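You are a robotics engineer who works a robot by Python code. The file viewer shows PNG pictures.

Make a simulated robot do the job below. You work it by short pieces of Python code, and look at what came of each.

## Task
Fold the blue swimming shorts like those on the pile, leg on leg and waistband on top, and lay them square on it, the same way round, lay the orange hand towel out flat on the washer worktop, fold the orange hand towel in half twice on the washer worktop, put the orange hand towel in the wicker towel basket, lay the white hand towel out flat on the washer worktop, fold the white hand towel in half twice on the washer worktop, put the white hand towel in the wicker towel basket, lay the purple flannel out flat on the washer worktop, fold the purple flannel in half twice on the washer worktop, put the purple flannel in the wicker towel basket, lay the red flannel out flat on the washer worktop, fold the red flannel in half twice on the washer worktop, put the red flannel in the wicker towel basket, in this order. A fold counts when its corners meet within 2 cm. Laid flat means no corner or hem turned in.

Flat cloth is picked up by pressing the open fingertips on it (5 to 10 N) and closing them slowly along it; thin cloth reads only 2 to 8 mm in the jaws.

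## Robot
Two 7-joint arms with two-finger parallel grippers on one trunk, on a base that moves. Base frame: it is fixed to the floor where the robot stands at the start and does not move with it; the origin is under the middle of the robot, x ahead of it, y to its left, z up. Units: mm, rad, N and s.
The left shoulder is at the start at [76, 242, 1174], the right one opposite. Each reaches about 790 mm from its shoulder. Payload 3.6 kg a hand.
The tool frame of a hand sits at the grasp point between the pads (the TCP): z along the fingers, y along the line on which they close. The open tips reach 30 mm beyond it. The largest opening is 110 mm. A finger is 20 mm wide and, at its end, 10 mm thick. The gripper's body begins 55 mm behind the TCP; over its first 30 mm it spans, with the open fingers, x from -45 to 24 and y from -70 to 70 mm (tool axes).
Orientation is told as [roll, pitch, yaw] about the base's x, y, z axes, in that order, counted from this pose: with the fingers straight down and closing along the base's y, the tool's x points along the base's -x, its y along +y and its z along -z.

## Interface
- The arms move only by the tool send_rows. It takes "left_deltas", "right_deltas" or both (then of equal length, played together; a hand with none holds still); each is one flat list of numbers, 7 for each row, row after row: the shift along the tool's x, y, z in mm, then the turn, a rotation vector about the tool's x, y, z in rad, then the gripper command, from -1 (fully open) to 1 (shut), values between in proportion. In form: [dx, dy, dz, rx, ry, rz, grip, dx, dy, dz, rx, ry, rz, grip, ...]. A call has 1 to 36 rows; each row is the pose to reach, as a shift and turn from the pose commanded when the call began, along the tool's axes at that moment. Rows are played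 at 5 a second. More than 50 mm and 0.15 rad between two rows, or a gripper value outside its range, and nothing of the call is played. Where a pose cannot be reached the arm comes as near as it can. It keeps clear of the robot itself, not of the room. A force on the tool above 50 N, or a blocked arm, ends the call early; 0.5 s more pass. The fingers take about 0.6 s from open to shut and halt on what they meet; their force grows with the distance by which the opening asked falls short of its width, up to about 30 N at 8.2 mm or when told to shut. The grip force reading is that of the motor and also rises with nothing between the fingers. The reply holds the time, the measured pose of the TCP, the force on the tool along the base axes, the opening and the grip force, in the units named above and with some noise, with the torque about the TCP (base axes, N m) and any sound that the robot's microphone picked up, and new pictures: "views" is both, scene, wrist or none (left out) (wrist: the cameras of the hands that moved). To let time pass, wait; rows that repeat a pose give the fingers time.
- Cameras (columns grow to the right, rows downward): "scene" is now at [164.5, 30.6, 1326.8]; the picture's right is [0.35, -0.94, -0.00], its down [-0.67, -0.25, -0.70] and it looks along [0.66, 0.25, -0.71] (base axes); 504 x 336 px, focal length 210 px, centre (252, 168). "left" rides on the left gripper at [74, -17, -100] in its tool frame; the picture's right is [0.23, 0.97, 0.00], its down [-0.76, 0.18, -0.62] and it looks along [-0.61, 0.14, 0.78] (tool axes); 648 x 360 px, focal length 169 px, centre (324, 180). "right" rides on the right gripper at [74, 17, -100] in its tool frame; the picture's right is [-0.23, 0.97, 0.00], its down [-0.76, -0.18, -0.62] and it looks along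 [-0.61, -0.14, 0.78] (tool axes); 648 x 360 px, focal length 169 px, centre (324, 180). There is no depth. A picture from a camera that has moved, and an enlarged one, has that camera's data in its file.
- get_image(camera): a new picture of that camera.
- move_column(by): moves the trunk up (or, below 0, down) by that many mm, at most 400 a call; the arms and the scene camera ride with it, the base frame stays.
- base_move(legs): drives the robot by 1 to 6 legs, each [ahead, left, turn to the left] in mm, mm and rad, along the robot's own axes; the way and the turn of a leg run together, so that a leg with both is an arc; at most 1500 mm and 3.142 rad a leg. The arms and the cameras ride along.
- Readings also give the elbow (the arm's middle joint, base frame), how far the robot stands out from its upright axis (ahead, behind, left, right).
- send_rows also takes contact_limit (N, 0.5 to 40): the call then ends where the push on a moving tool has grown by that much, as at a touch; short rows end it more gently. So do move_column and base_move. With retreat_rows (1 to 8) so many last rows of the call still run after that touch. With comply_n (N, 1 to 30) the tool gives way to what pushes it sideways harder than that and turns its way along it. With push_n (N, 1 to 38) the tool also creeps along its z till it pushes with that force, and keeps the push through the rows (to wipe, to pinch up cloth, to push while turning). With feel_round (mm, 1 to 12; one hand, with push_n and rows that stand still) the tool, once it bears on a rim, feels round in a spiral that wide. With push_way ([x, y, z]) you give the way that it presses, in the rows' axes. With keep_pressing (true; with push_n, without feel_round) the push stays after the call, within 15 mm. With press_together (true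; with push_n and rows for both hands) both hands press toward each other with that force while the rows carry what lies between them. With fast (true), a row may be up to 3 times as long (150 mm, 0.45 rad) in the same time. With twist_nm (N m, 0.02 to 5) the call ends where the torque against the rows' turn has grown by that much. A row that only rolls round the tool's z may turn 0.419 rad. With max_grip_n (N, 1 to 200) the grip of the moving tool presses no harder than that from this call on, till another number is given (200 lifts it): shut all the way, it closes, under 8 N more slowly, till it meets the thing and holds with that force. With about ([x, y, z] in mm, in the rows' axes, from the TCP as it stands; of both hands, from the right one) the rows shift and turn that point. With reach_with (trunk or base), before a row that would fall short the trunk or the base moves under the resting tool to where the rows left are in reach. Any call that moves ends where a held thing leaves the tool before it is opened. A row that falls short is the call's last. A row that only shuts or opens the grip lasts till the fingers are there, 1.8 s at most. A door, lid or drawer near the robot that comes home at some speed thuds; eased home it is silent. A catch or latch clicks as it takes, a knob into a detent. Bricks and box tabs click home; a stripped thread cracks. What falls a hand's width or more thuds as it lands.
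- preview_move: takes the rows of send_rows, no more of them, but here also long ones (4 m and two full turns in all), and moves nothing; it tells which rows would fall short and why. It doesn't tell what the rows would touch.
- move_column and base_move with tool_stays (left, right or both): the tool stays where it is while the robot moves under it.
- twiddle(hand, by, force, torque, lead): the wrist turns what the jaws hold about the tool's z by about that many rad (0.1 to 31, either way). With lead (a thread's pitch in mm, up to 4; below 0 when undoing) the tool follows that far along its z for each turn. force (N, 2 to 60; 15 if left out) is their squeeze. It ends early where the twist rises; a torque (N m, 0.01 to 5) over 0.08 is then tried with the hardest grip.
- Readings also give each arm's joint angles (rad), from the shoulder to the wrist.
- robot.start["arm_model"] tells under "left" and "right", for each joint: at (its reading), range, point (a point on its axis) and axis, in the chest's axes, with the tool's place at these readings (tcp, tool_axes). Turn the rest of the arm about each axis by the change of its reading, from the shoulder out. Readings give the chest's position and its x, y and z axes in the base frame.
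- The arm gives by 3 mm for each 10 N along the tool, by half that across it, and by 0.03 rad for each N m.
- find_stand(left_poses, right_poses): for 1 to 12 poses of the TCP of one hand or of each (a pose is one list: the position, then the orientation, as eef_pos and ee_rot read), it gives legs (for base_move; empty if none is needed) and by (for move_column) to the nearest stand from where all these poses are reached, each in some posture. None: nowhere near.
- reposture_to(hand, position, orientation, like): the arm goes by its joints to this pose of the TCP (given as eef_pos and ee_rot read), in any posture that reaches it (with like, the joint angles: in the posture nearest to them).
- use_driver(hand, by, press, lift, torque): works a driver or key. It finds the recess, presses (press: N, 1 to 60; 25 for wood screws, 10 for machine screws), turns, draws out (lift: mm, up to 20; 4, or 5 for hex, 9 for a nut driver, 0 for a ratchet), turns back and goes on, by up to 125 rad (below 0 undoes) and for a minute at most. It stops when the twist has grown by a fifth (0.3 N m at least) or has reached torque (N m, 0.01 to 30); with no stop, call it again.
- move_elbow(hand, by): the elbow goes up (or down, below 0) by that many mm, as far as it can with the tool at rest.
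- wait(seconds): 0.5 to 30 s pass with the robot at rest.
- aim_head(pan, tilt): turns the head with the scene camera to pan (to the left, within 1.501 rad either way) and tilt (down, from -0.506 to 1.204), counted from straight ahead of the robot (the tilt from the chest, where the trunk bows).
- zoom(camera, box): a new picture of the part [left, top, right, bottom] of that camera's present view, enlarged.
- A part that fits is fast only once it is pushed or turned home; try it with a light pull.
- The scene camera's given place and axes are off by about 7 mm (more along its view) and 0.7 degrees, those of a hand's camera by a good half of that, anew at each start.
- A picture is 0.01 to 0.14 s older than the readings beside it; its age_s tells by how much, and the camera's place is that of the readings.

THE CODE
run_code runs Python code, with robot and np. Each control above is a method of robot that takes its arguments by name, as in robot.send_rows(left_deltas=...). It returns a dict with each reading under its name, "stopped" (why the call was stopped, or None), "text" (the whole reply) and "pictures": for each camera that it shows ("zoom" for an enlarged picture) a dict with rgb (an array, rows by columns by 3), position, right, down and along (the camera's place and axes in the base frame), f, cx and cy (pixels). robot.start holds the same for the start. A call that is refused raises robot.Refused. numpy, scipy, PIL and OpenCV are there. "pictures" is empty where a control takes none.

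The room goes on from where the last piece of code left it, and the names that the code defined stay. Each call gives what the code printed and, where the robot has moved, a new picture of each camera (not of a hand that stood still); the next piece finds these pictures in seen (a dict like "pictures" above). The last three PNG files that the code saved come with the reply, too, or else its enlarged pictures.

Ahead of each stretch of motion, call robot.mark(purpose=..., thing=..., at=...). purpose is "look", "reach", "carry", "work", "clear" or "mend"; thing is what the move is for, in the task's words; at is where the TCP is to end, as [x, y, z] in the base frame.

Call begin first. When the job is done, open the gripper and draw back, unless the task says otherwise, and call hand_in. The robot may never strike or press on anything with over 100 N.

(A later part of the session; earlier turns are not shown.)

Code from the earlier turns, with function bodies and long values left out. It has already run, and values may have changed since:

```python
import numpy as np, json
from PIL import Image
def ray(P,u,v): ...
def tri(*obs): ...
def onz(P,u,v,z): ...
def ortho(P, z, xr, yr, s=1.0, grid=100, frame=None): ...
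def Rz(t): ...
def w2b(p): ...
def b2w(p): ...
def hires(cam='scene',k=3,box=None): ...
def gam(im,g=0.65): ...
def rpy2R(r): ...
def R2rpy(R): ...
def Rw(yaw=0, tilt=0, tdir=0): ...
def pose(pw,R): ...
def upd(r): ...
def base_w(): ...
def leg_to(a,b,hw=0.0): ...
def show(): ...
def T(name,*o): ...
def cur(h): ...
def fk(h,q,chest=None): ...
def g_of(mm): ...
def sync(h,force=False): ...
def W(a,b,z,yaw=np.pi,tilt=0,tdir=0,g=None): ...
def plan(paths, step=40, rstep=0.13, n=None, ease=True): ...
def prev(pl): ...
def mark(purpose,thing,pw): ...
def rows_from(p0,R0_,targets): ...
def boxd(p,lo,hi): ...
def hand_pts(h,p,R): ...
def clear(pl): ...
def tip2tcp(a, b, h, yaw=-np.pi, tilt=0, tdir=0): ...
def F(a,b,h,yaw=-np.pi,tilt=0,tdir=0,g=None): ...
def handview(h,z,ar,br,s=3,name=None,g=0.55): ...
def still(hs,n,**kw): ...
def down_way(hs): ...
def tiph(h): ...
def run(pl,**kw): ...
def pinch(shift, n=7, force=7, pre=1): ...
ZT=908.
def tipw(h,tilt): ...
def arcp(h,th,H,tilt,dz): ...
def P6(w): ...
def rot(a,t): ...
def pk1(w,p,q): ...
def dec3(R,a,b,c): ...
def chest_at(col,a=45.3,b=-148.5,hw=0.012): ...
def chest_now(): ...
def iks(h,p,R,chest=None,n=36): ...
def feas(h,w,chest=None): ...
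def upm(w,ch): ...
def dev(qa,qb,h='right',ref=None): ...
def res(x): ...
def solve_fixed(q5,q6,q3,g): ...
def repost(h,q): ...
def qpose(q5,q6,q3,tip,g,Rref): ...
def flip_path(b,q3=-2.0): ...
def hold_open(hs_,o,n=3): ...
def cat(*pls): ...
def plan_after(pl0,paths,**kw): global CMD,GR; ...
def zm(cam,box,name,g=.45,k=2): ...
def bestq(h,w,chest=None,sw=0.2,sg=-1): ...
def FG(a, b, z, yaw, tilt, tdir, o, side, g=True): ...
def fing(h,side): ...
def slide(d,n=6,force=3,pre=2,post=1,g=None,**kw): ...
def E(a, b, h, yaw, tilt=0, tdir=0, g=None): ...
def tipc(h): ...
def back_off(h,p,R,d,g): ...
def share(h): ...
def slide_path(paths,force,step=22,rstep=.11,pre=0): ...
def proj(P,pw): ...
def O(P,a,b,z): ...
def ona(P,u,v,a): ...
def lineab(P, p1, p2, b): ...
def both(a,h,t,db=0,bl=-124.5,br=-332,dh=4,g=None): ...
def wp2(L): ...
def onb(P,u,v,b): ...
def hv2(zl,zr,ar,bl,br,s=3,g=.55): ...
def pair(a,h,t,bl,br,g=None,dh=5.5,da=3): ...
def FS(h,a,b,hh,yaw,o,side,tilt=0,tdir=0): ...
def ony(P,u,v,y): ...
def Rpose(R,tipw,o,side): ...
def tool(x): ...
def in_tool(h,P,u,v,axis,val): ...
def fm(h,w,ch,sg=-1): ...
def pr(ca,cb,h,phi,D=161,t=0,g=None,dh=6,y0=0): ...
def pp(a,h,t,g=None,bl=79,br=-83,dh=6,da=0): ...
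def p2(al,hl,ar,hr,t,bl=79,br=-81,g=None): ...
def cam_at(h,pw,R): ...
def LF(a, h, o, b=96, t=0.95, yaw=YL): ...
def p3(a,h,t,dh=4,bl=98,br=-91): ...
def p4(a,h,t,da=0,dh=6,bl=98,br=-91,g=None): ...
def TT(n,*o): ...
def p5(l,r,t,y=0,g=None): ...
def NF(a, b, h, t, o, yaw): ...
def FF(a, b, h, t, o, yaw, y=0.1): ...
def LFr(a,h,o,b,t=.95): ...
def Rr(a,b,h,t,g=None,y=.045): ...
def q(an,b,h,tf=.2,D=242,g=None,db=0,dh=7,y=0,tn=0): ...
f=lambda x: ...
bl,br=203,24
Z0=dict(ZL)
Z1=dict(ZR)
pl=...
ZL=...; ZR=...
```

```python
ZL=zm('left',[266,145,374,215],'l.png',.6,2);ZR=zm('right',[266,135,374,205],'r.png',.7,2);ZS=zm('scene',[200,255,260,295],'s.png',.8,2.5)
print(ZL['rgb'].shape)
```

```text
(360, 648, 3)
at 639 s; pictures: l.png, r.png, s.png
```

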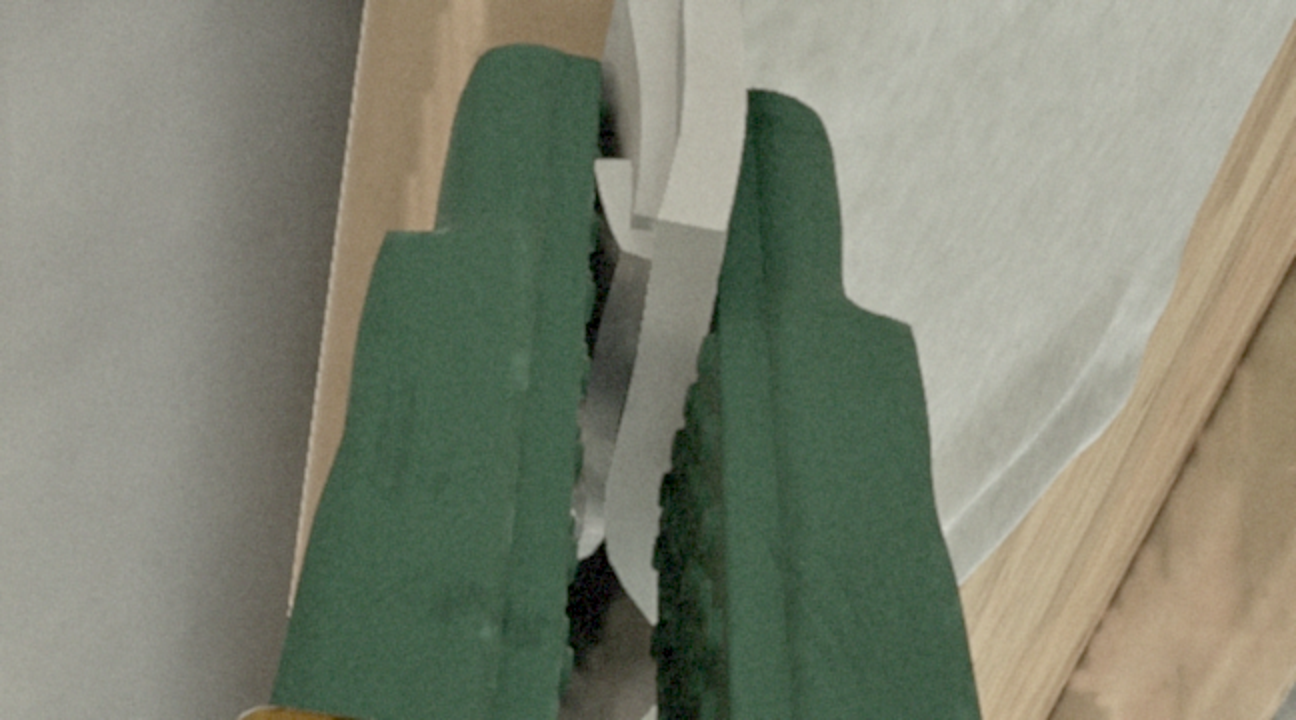

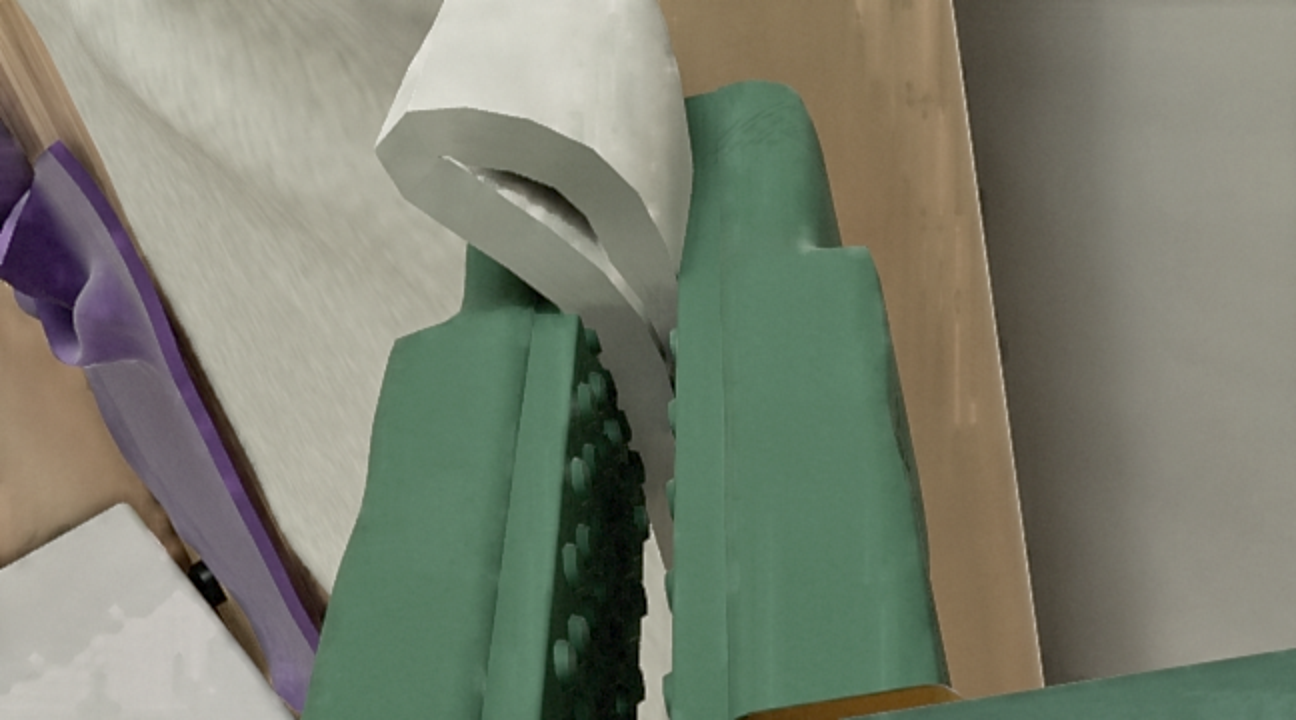

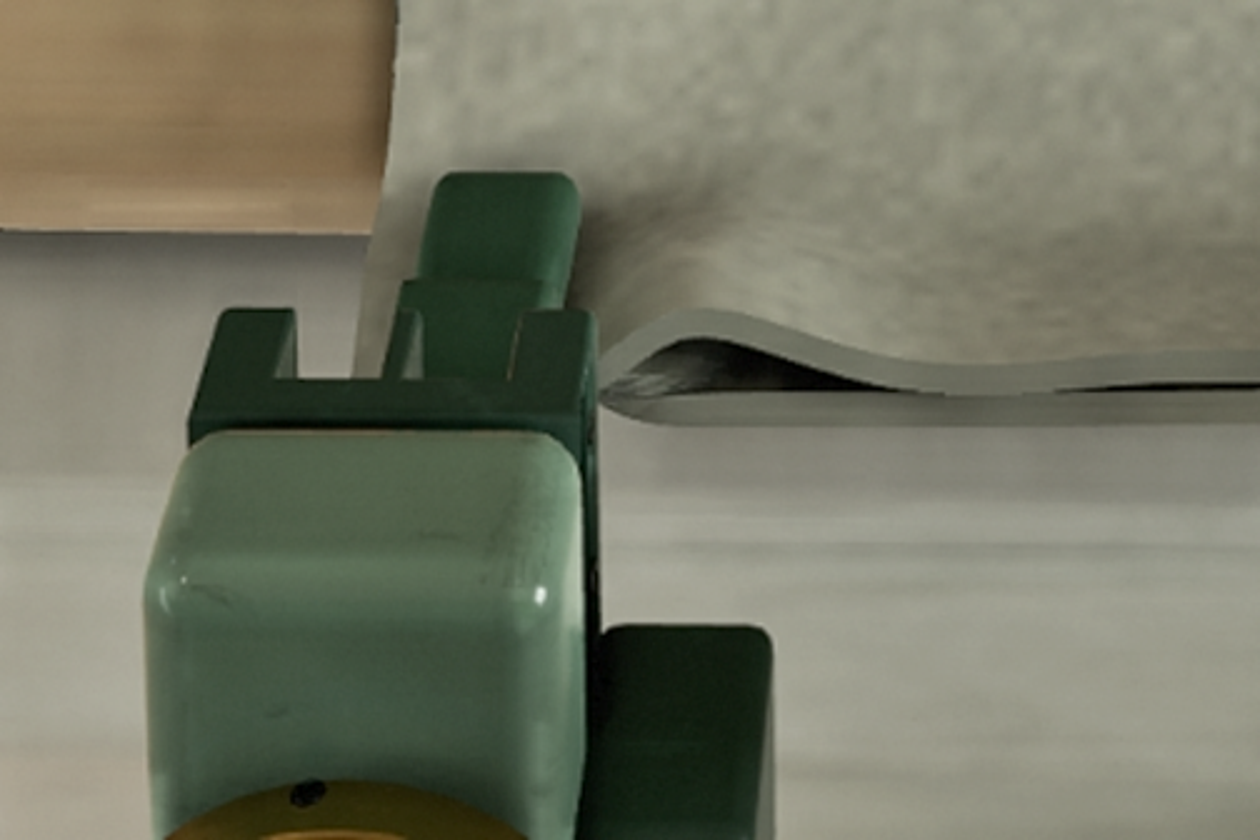

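```python
for x in (15,18,21): print('T',in_tool('left',ZL,690,225,0,x),'Bcrease',in_tool('left',ZL,635,255,0,x-4))
print('tipL',in_tool('left',ZL,600,62,0,7),in_tool('left',ZL,748,92,0,7))
for x in (22,26,30): print('R',in_tool('right',ZR,378,148,0,x))
print('tipR',in_tool('right',ZR,686,98,0,7))
def z2(a,h,t,dl=0,dh=6,bl=204,br=23,g=None): return p2(a+dl,h,a,h+dh,t,bl=bl,br=br,g=g)
L=[z2(372,70,.9),z2(385,180,.75),z2(390,270,.65),z2(385,305,.62)]
pl=plan(wp2(L),step=32);prev(pl);clear(pl)
```

```text
T (array([ 15. ,  -3.8, -12. ]), array([329.9, 218.2,  32.3])) Bcrease (array([ 11. ,  -6.4, -10.5]), array([329.6, 214.2,  29.3]))
T (array([ 18. ,  -4.5, -16.6]), array([325.8, 221.2,  34.3])) Bcrease (array([ 14. ,  -6.9, -14.8]), array([325.8, 217.2,  31.3]))
T (array([ 21. ,  -5.2, -21.1]), array([321.7, 224.2,  36.4])) Bcrease (array([ 17. ,  -7.5, -19.2]), array([322. , 220.2,  33.4]))
tipL (array([ 7. , -9.2, 20.1]), array([352.9, 210. ,   9.3])) (array([ 7. ,  2.7, 20.2]), array([359.9, 210. ,  18.8]))
R (array([ 22. , -17.8,  10.2]), array([362.3,   2.8,  43.3]))
R (array([ 26. , -15.2,   1.8]), array([354. ,  -1.2,  46. ]))
R (array([ 30. , -12.5,  -6.5]), array([345.7,  -5.2,  48.7]))
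tipR (array([ 7. ,  0.8, 38.4]), array([374.3,  17.9,  11.7]))
11 rows: left hand would fall short: row 5, 6, 7, 8, 9, 10, 11 (row 5: the arm would meet the robot's body; short by 26.0 mm and 0.035 rad; another posture of the arm reaches the last pose; with reach_with the robot looks for a place from which the rows are in reach)
right hand would fall short: row 5 (row 5: the arm would meet the robot's body; short by 9.0 mm and 0.017 rad; the last pose is in reach with the trunk moved by 50.0 mm; with reach_with the robot looks for a place from which the rows are in reach)
clearances {'hands': 66}
at 639 s; pictures: scene
```

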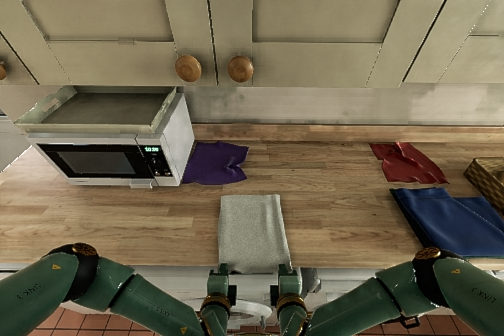

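```python
def z2(a,h,t,dd=9,dh=6,bl=204,br=23,g=None): return p2(a+dd*np.sin(t),h-dd*np.cos(t),a,h+dh,t,bl=bl,br=br,g=g)
for a1,t1 in((400,.5),(410,.5),(425,.55)):
    L=[z2(378,70,.85,dd=3),z2(a1-3,170,.62,dd=7),z2(a1,260,t1),z2(a1,308,t1)]
    pl=plan(wp2(L),step=32);print(a1,t1);prev(pl);clear(pl)
    L2=[z2(a1+25,287,t1+.03),z2(a1+70,266,t1+.08),z2(a1+120,235,.65),z2(a1+175,180,.7),z2(a1+208,128,.75),z2(a1+165,108,.85),z2(a1+110,72,.92)]
    pl2=plan_after(pl,wp2(L2),step=25);prev(pl2);clear(pl2)
```

```text
400 0.5
12 rows: every row is in reach
clearances {'hands': 66}
30 rows: every row is in reach
clearances {'hands': 66}
410 0.5
12 rows: every row is in reach
clearances {'hands': 66}
30 rows: every row is in reach
clearances {'hands': 66}
425 0.55
12 rows: every row is in reach
clearances {'hands': 66}
30 rows: every row is in reach
clearances {'hands': 66}
at 639 s; pictures: scene
```

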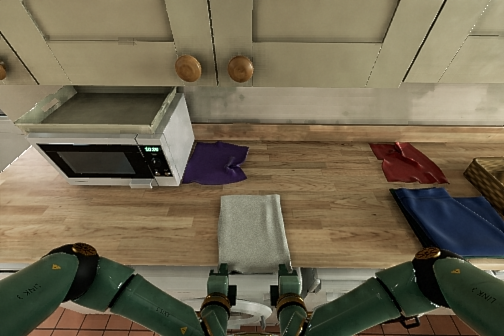

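```python
a1,t1=402,.5
L=[z2(378,70,.85,dd=3),z2(a1-3,170,.62,dd=7),z2(a1,260,t1),z2(a1,308,t1)]
pl=plan(wp2(L),step=32)
mark('work','white hand towel',[390,204,ZT+326])
run(pl);show();print(tipc('left'),tipc('right'))
robot.wait(seconds=0.5) if False else None
P=hires('scene',3);gam(P['rgb'][300:1000,400:1100],.9).resize((1200,1200),Image.BICUBIC).save('s.png')
PL=hires('left',2);PR=hires('right',2)
gam(PL['rgb'],.8).save('l.png');gam(PR['rgb'],.8).save('r.png')
```

```text
t 641.4 stopped None base [4.39750e+01 1.14373e+02 4.00000e-03] chest [  50.  116. 1425.] pitch 0.018 travel [-539.0, 224.0]
left [ 391.5  204.2 1235.3] z [ 0.48 -0.   -0.88] y [ 0.88 -0.    0.48] F [ 0.5 -0.9 -0.4] open 7.4 gf 13.6 elb [ 351.  489. 1404.] q [1.515, 0.52, -1.593, 2.375, 1.721, -2.11, 0.967]
right [ 387.2   23.6 1249.5] z [ 0.48  0.   -0.88] y [-0.88 -0.   -0.48] F [0.6 0.8 0.1] open 5.5 gf 20.2 elb [ 352. -260. 1395.] q [1.475, 0.541, -1.501, 2.41, 1.819, -2.229, 1.016]
[405.9 204.1 301. ] [401.6  23.7 315.2]
at 644 s; pictures: scene, right, left, s.png, l.png, r.png
```

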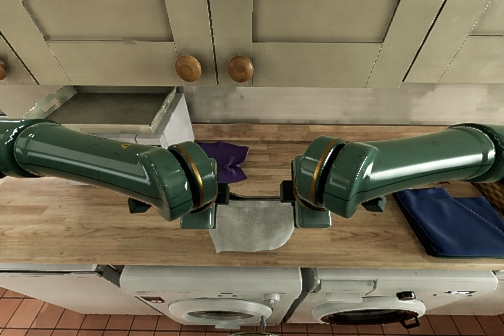

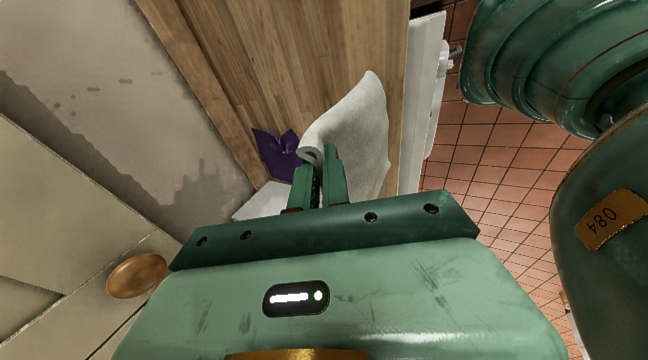

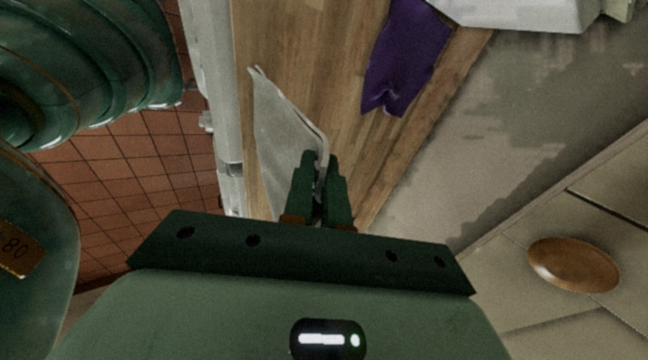

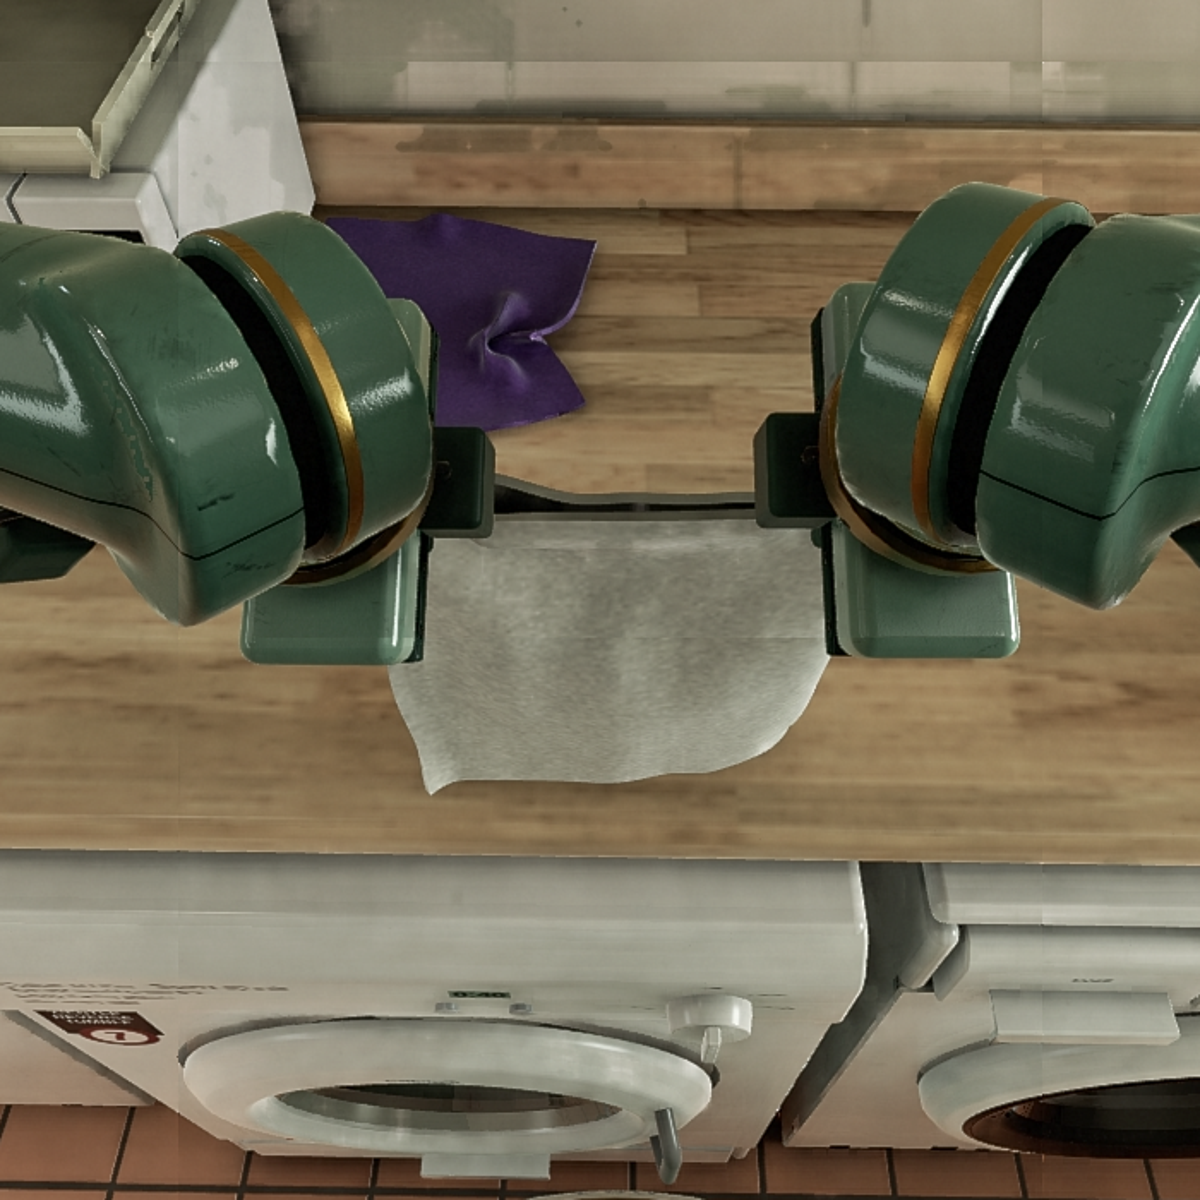

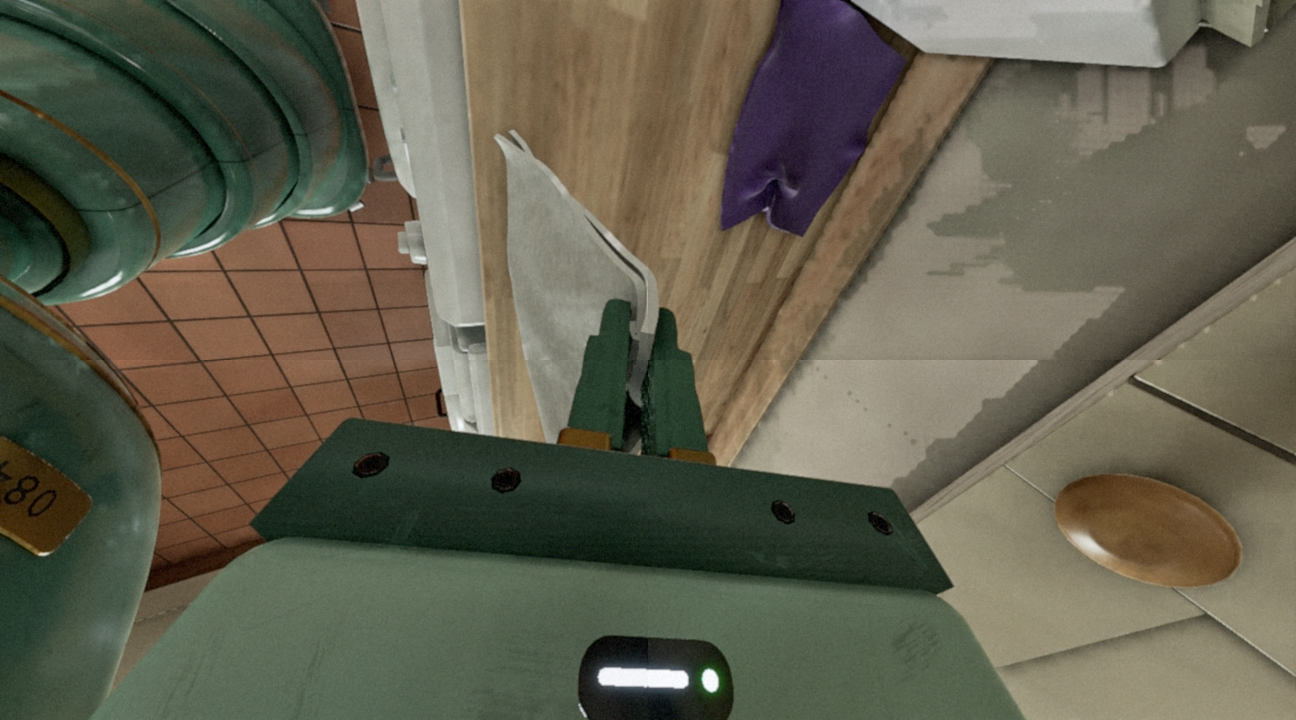

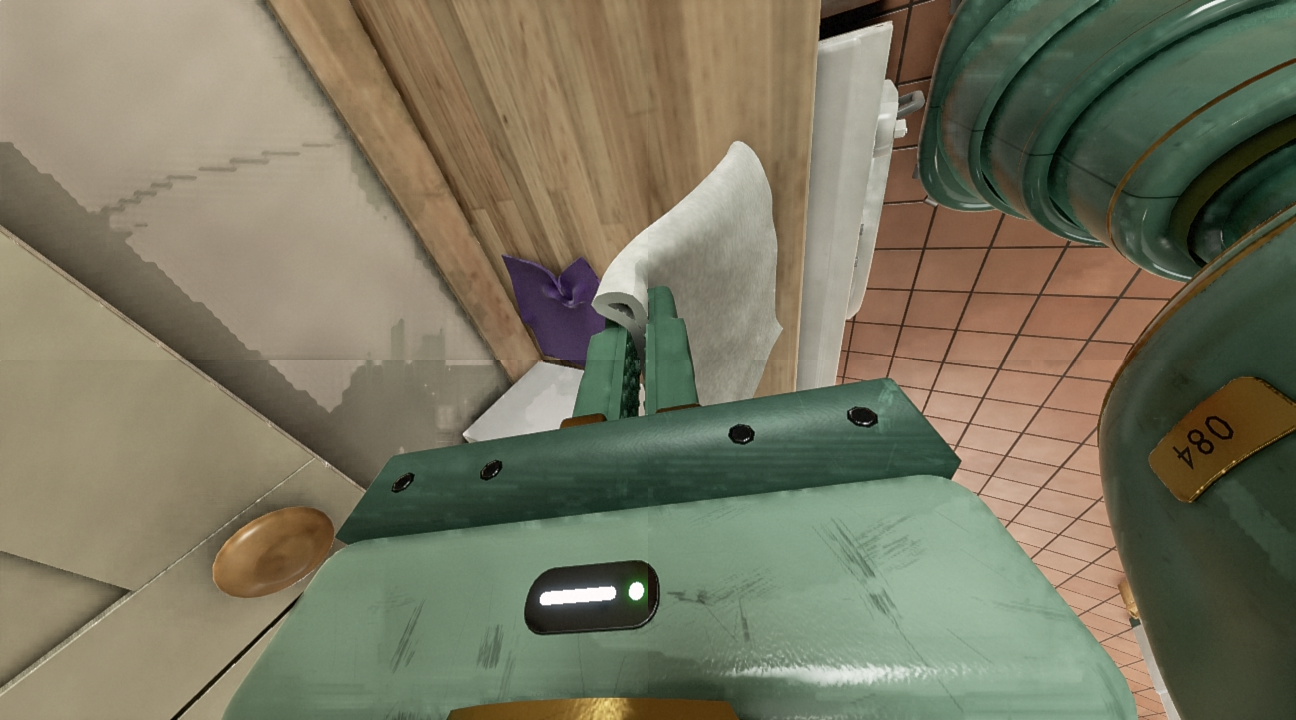

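```python
k=700/1200
TT('BL',(P,400+431*k,300+795*k),(PL,496,136),(PR,782,328));TT('BL2',(PL,496,136),(PR,782,328));TT('BL3',(P,400+431*k,300+795*k),(PR,782,328))
TT('tube',(P,400+775*k,300+745*k),(PR,745,143))
TT('mid',(P,400+610*k,300+782*k),(PR,777,250))
zm('left',[230,50,302,90],'l.png',.8,2)
```

```text
BL [394.2 218.8  49.3] [2.1 5.4 5.4]
BL2 [394.2 217.6  49.5] [5.3 5.3]
BL3 [399.4 223.1  41. ] [1.9 1.9]
tube [447.9  14.9   3.3] [2.3 2.3]
mid [407.9 119.   38.6] [1.1 1.1]
at 644 s; pictures: l.png
```

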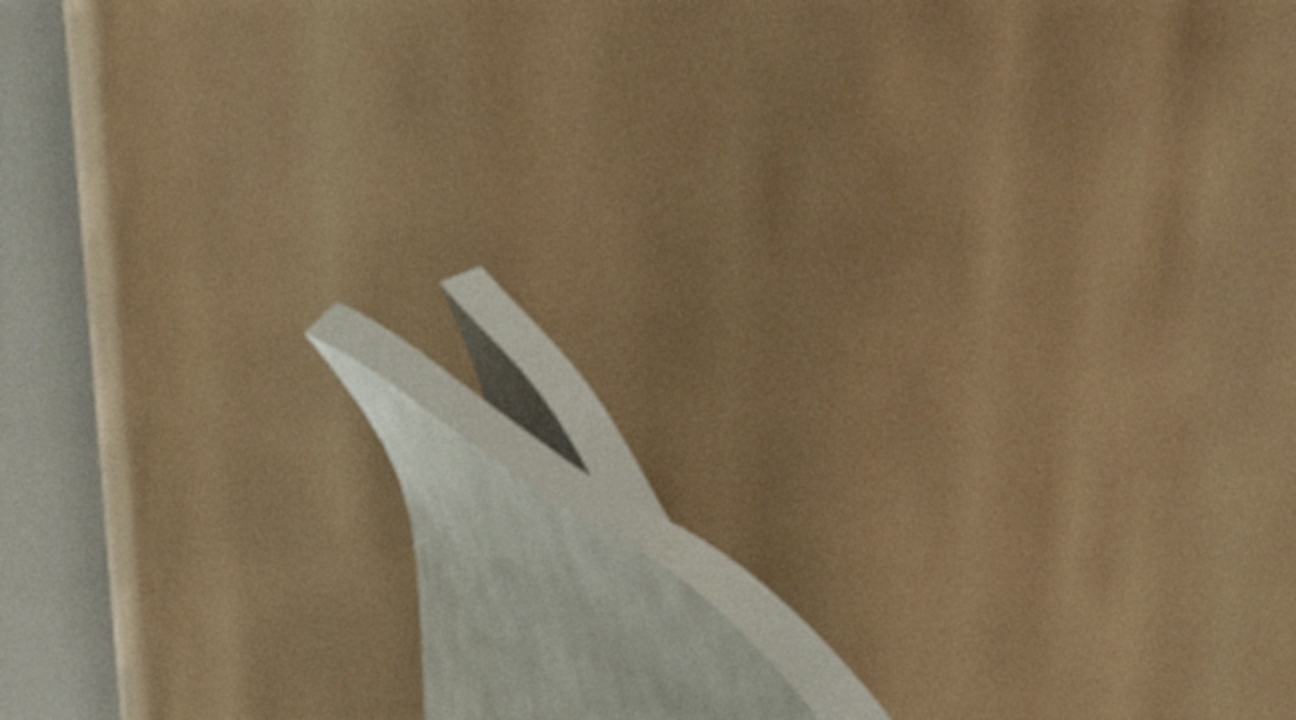

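```python
L=[z2(410,288,.51),z2(442,272,.55),z2(492,253,.6),z2(547,216,.66),z2(595,162,.72),z2(618,125,.76)]
pl=plan(wp2(L),step=22)
mark('work','white hand towel',[604,204,ZT+140])
if prev(pl) and clear(pl):
    run(pl);show();print(tipc('left'),tipc('right'))
    P=hires('scene',3);gam(ortho(P,ZT+6,(380,780),(-80,320),3,grid=50,frame=w2b),.9).save('o.png')
    PL=hires('left',2);PR=hires('right',2)
    gam(PL['rgb'],.8).save('l.png');gam(PR['rgb'],.8).save('r.png')
```

```text
15 rows: every row is in reach
clearances {'hands': 68}
t 647.5 stopped None base [4.39750e+01 1.14373e+02 4.00000e-03] chest [  50.  116. 1425.] pitch 0.018 travel [-539.0, 224.0]
left [ 603.7  204.2 1048.8] z [ 0.69 -0.   -0.73] y [ 0.73 -0.    0.69] F [ 0.5 -0.9 -0.3] open 7.3 gf 13.0 elb [ 333.  440. 1281.] q [1.1, 0.354, -1.637, 1.417, 0.691, -1.251, 0.232]
right [ 597.    23.9 1061.5] z [ 0.69  0.   -0.73] y [-0.73 -0.01 -0.69] F [0.7 1.1 0.2] open 5.5 gf 20.7 elb [ 326. -220. 1270.] q [1.037, 0.403, -1.52, 1.501, 0.691, -1.339, 0.188]
[624.3 204.2 119. ] [617.6  24.  131.7]
at 648 s; pictures: scene, right, left, o.png, l.png, r.png
```

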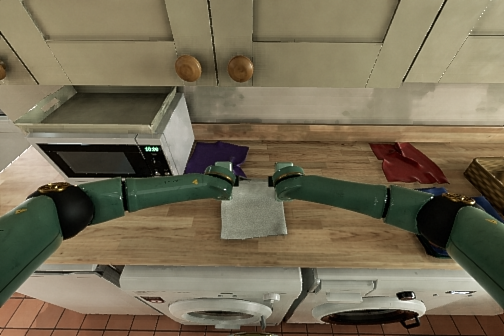

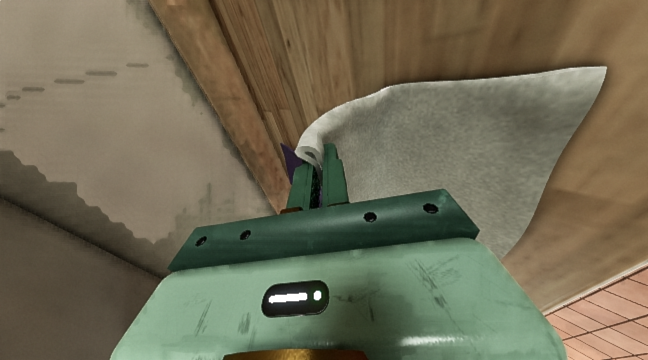

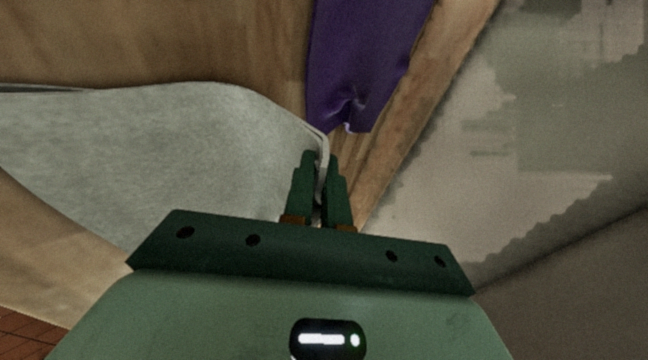

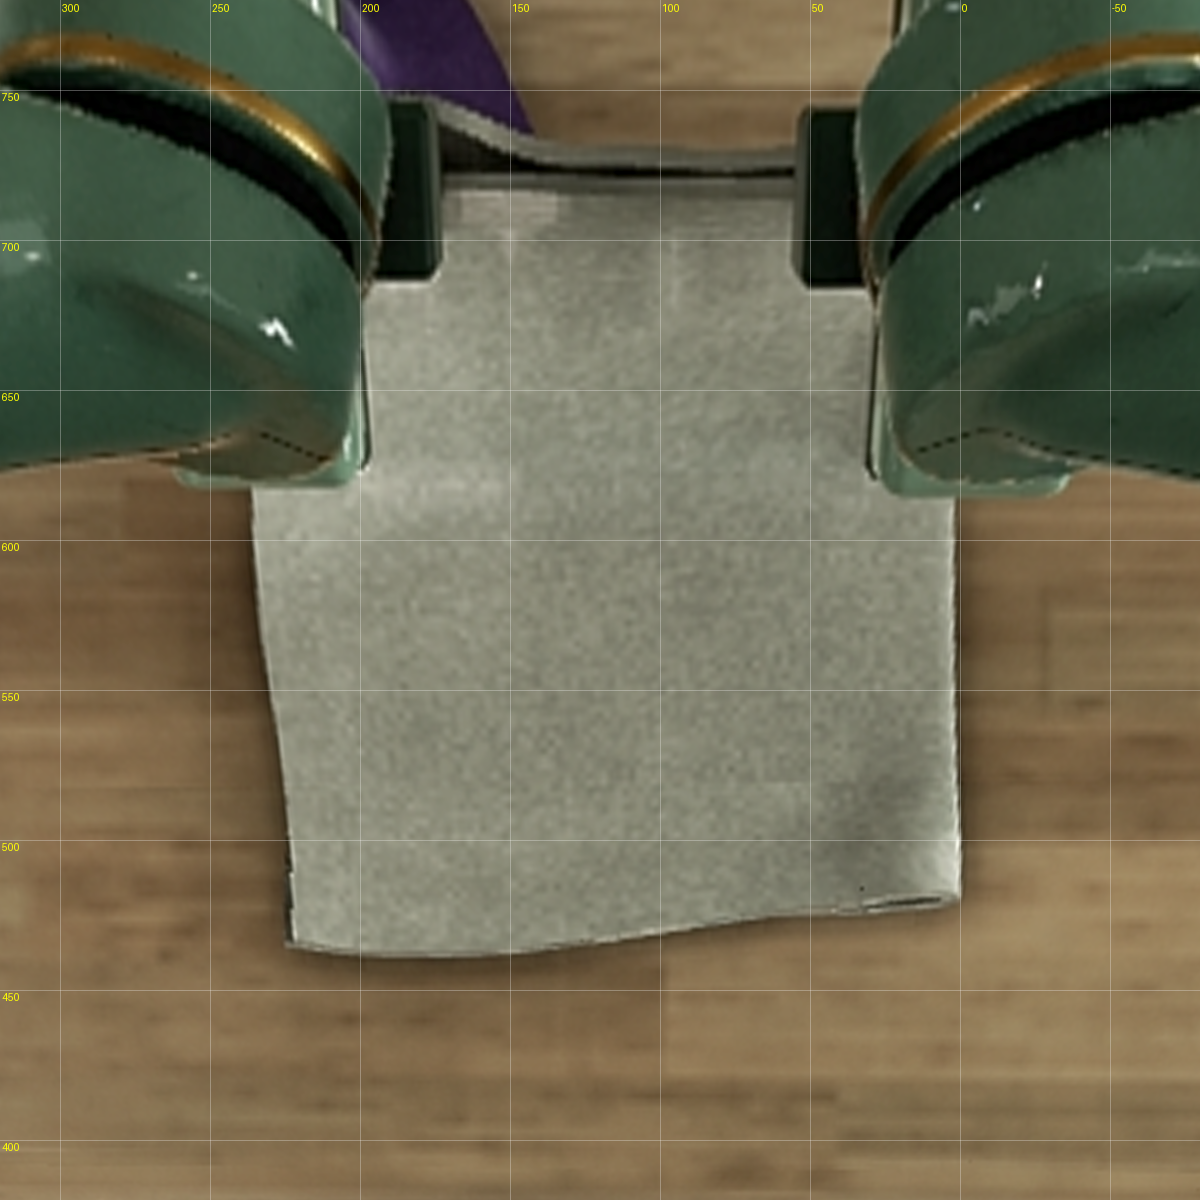

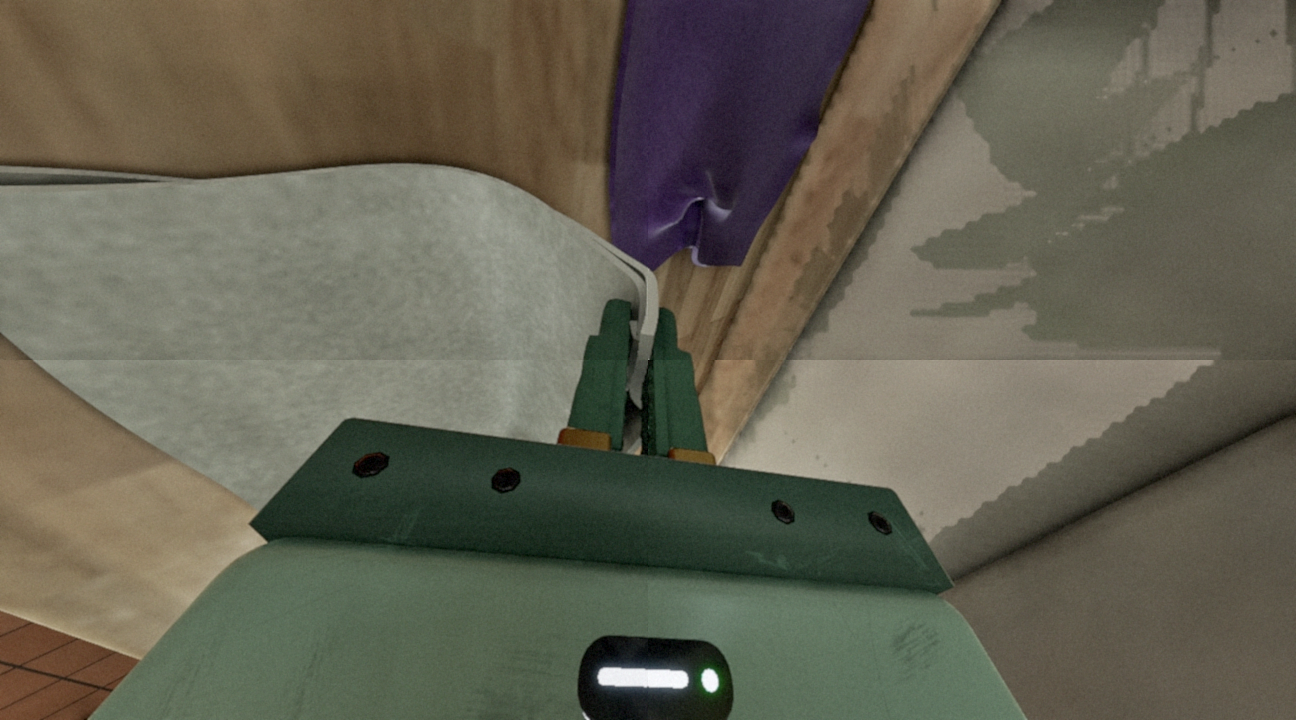

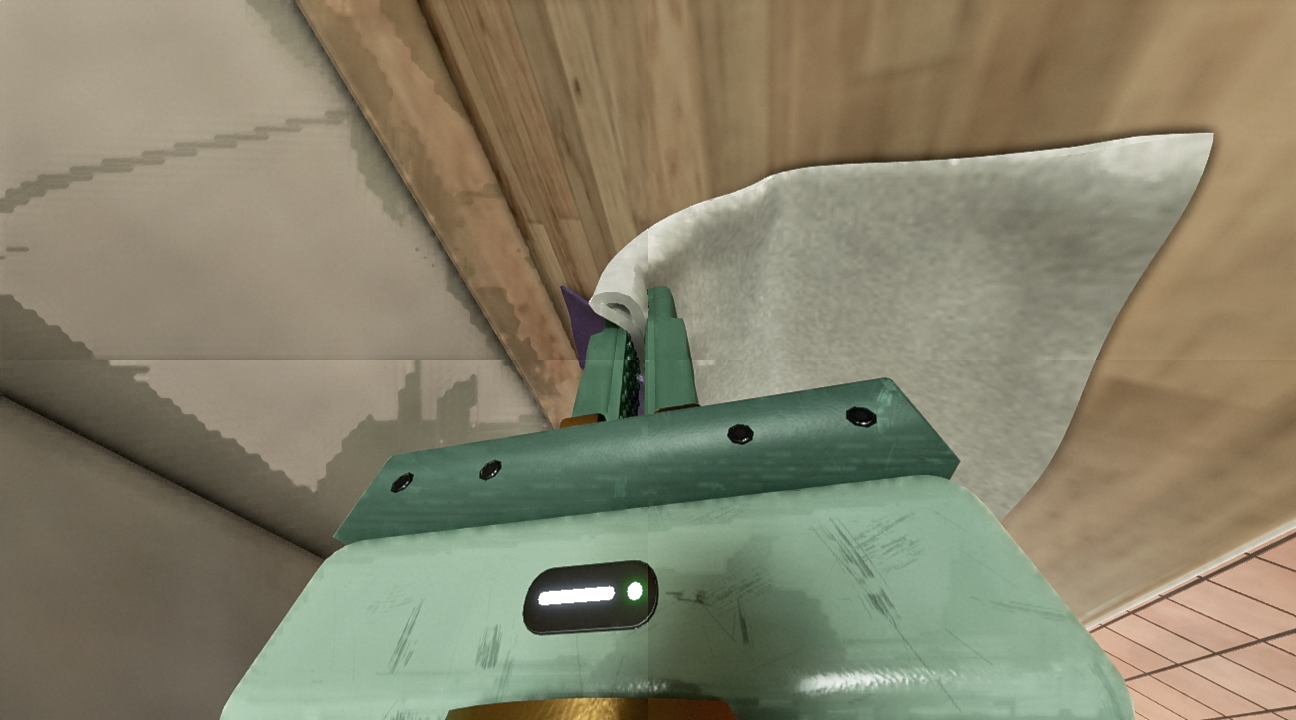

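```python
L=[z2(590,113,.8,dd=6),z2(550,88,.87,dd=3),z2(518,58,.92,dd=0,br=24)]
pl=plan(wp2(L),step=20)
mark('work','white hand towel',[494,204,ZT+76])
if prev(pl) and clear(pl):
    run(pl);show();print(tipc('left'),tipc('right'))
    P=hires('scene',3);gam(ortho(P,ZT+6,(380,780),(-80,320),3,grid=50,frame=w2b),.9).save('o.png')
    PL=hires('left',2);PR=hires('right',2)
    gam(PL['rgb'],.8).save('l.png');gam(PR['rgb'],.8).save('r.png')
```

```text
8 rows: every row is in reach
clearances {'hands': 66}
t 650.0 stopped None base [4.39750e+01 1.14373e+02 4.00000e-03] chest [  50.  116. 1426.] pitch 0.018 travel [-539.0, 224.0]
left [494.3 204.4 984.9] z [ 0.8 -0.  -0.6] y [0.6 0.  0.8] F [ 0.6 -0.8 -0.3] open 7.3 gf 13.8 elb [ 279.  462. 1218.] q [0.826, 0.424, -1.719, 1.637, 0.236, -1.459, 0.616]
right [494.1  25.2 990.4] z [ 0.8  0.  -0.6] y [-0.6  0.  -0.8] F [0.5 0.6 0.1] open 5.5 gf 20.4 elb [ 270. -236. 1210.] q [0.766, 0.456, -1.628, 1.674, 0.211, -1.463, 0.55]
[518.2 204.3  58.8] [518.   25.3  64.3]
at 650 s; pictures: scene, right, left, o.png, l.png, r.png
```

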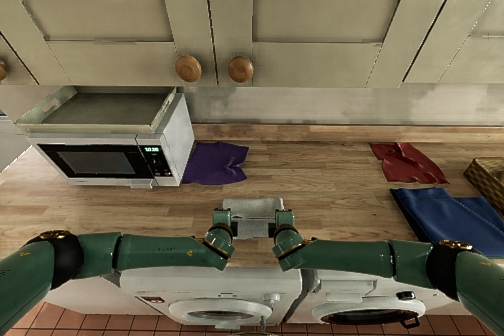

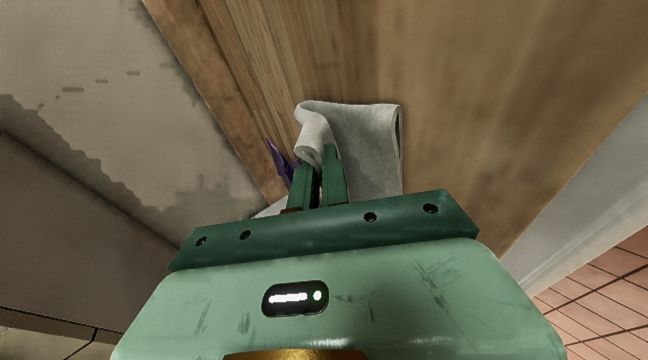

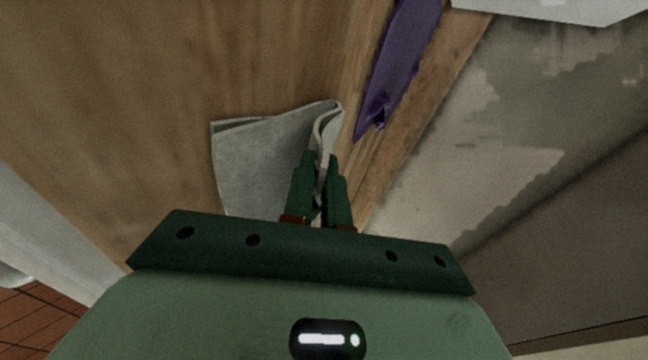

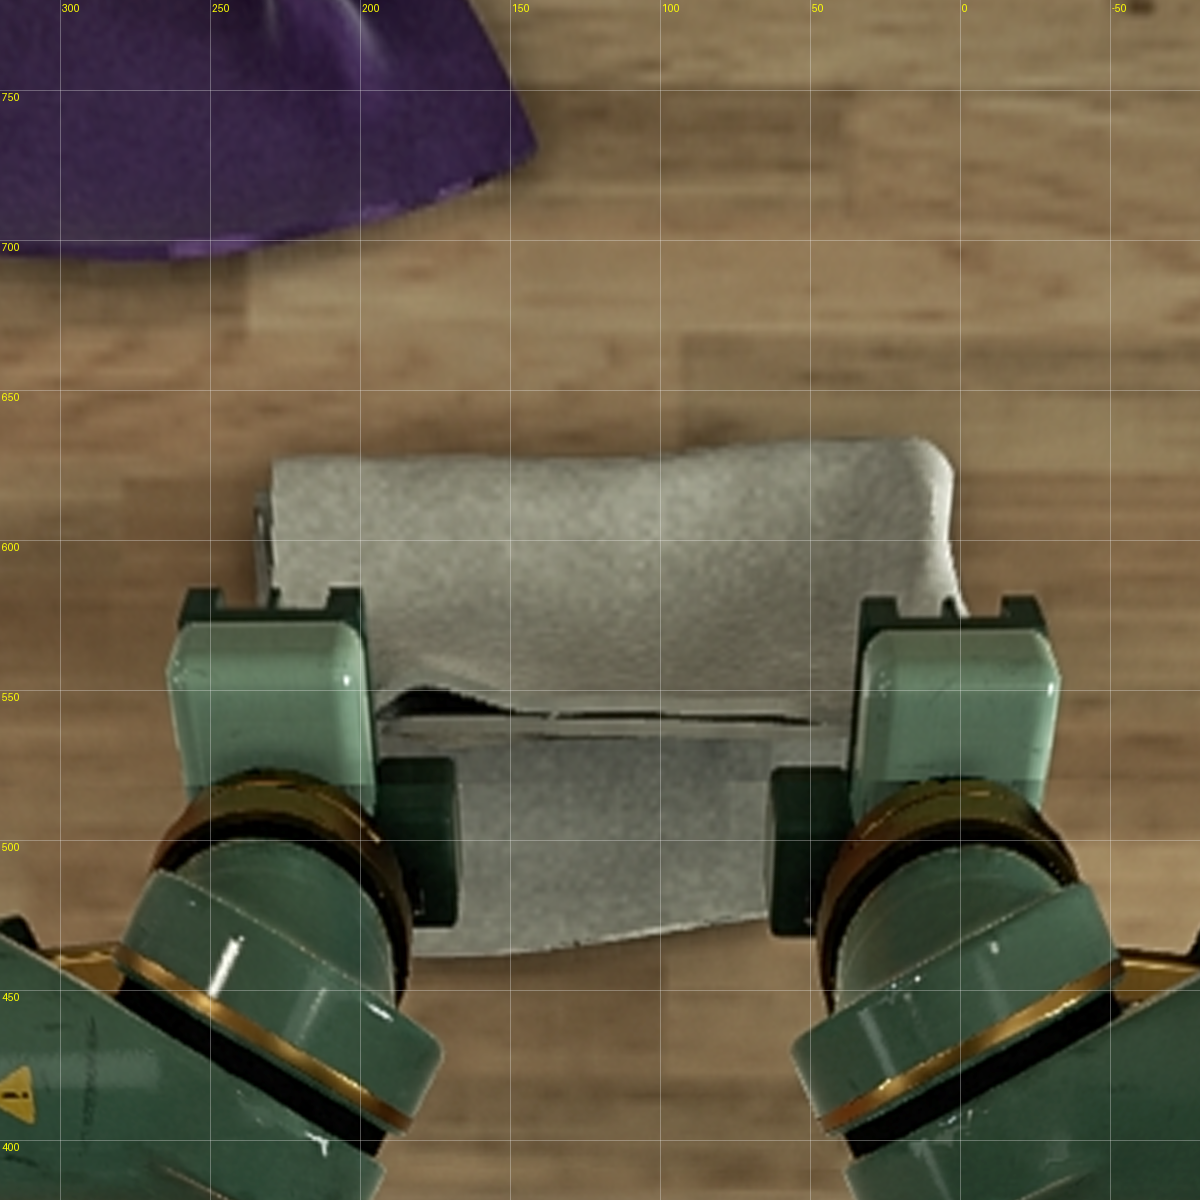

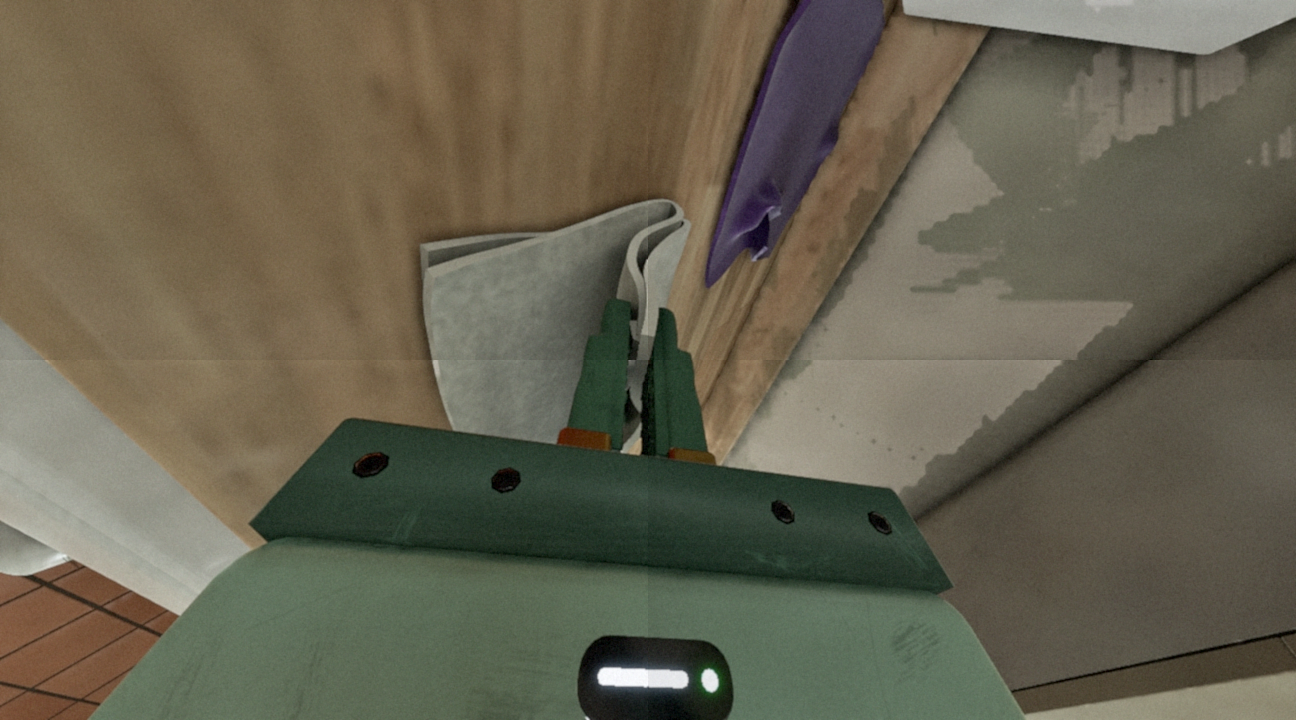

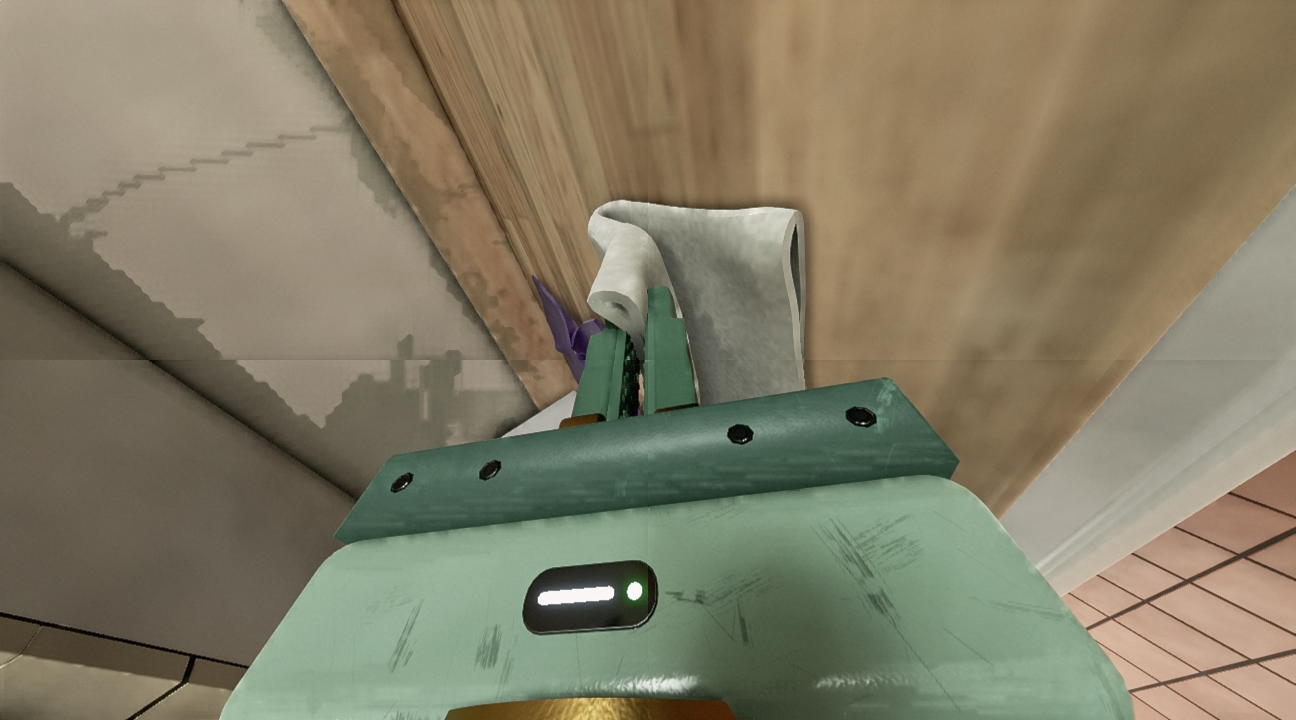

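```python
for z in (5,10):
    print(z,'T_low',f(b2w(onz(PL,421,245,ZT+z))),'B_low',f(b2w(onz(PL,428,277,ZT+z+5))))
for x in (15,18,21): print('held T',in_tool('left',PL,651,337,0,x))
print('tips',in_tool('left',PL,631,303,2,30),in_tool('left',PL,664,307,2,30))
for z in (10,15): print('tube low',f(b2w(onz(PR,797,210,ZT+z))))
for x in (22,26): print('held tube',in_tool('right',PR,590,300,0,x),in_tool('right',PR,632,335,0,10))
print('tips',in_tool('right',PR,648,288,2,30))
zm('left',[190,90,406,210],'l.png',.7,2)
```

```text
5 T_low [454.  221.5   5. ] B_low [452.2 212.7  10. ]
10 T_low [451.9 223.9  10. ] B_low [450.1 215.6  15. ]
held T (array([ 15. ,  -3.3, -12.9]), array([482.1, 219.4,  82. ]))
held T (array([ 18. ,  -4. , -17.4]), array([478.1, 222.4,  84.1]))
held T (array([ 21. ,  -4.7, -21.8]), array([474.1, 225.5,  86.2]))
tips (array([ 1.6, -8.6, 30. ]), array([513. , 205.8,  51.9])) (array([ 2.9,  5.7, 30. ]), array([521.7, 207.2,  63.3]))
tube low [484.3  -1.5  10. ]
tube low [481.   -3.5  15. ]
held tube (array([ 22. , -16.6,   8. ]), array([510.5,   3.2,  90.7])) (array([10. , -4. , -1.1]), array([495.6,  15.2,  86.1]))
held tube (array([ 26. , -14. ,  -0.2]), array([502.4,  -0.8,  93.6])) (array([10. , -4. , -1.1]), array([495.6,  15.2,  86.1]))
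tips (array([11.2,  2.1, 30. ]), array([516.7,  14.2,  62.6]))
at 650 s; pictures: l.png
```

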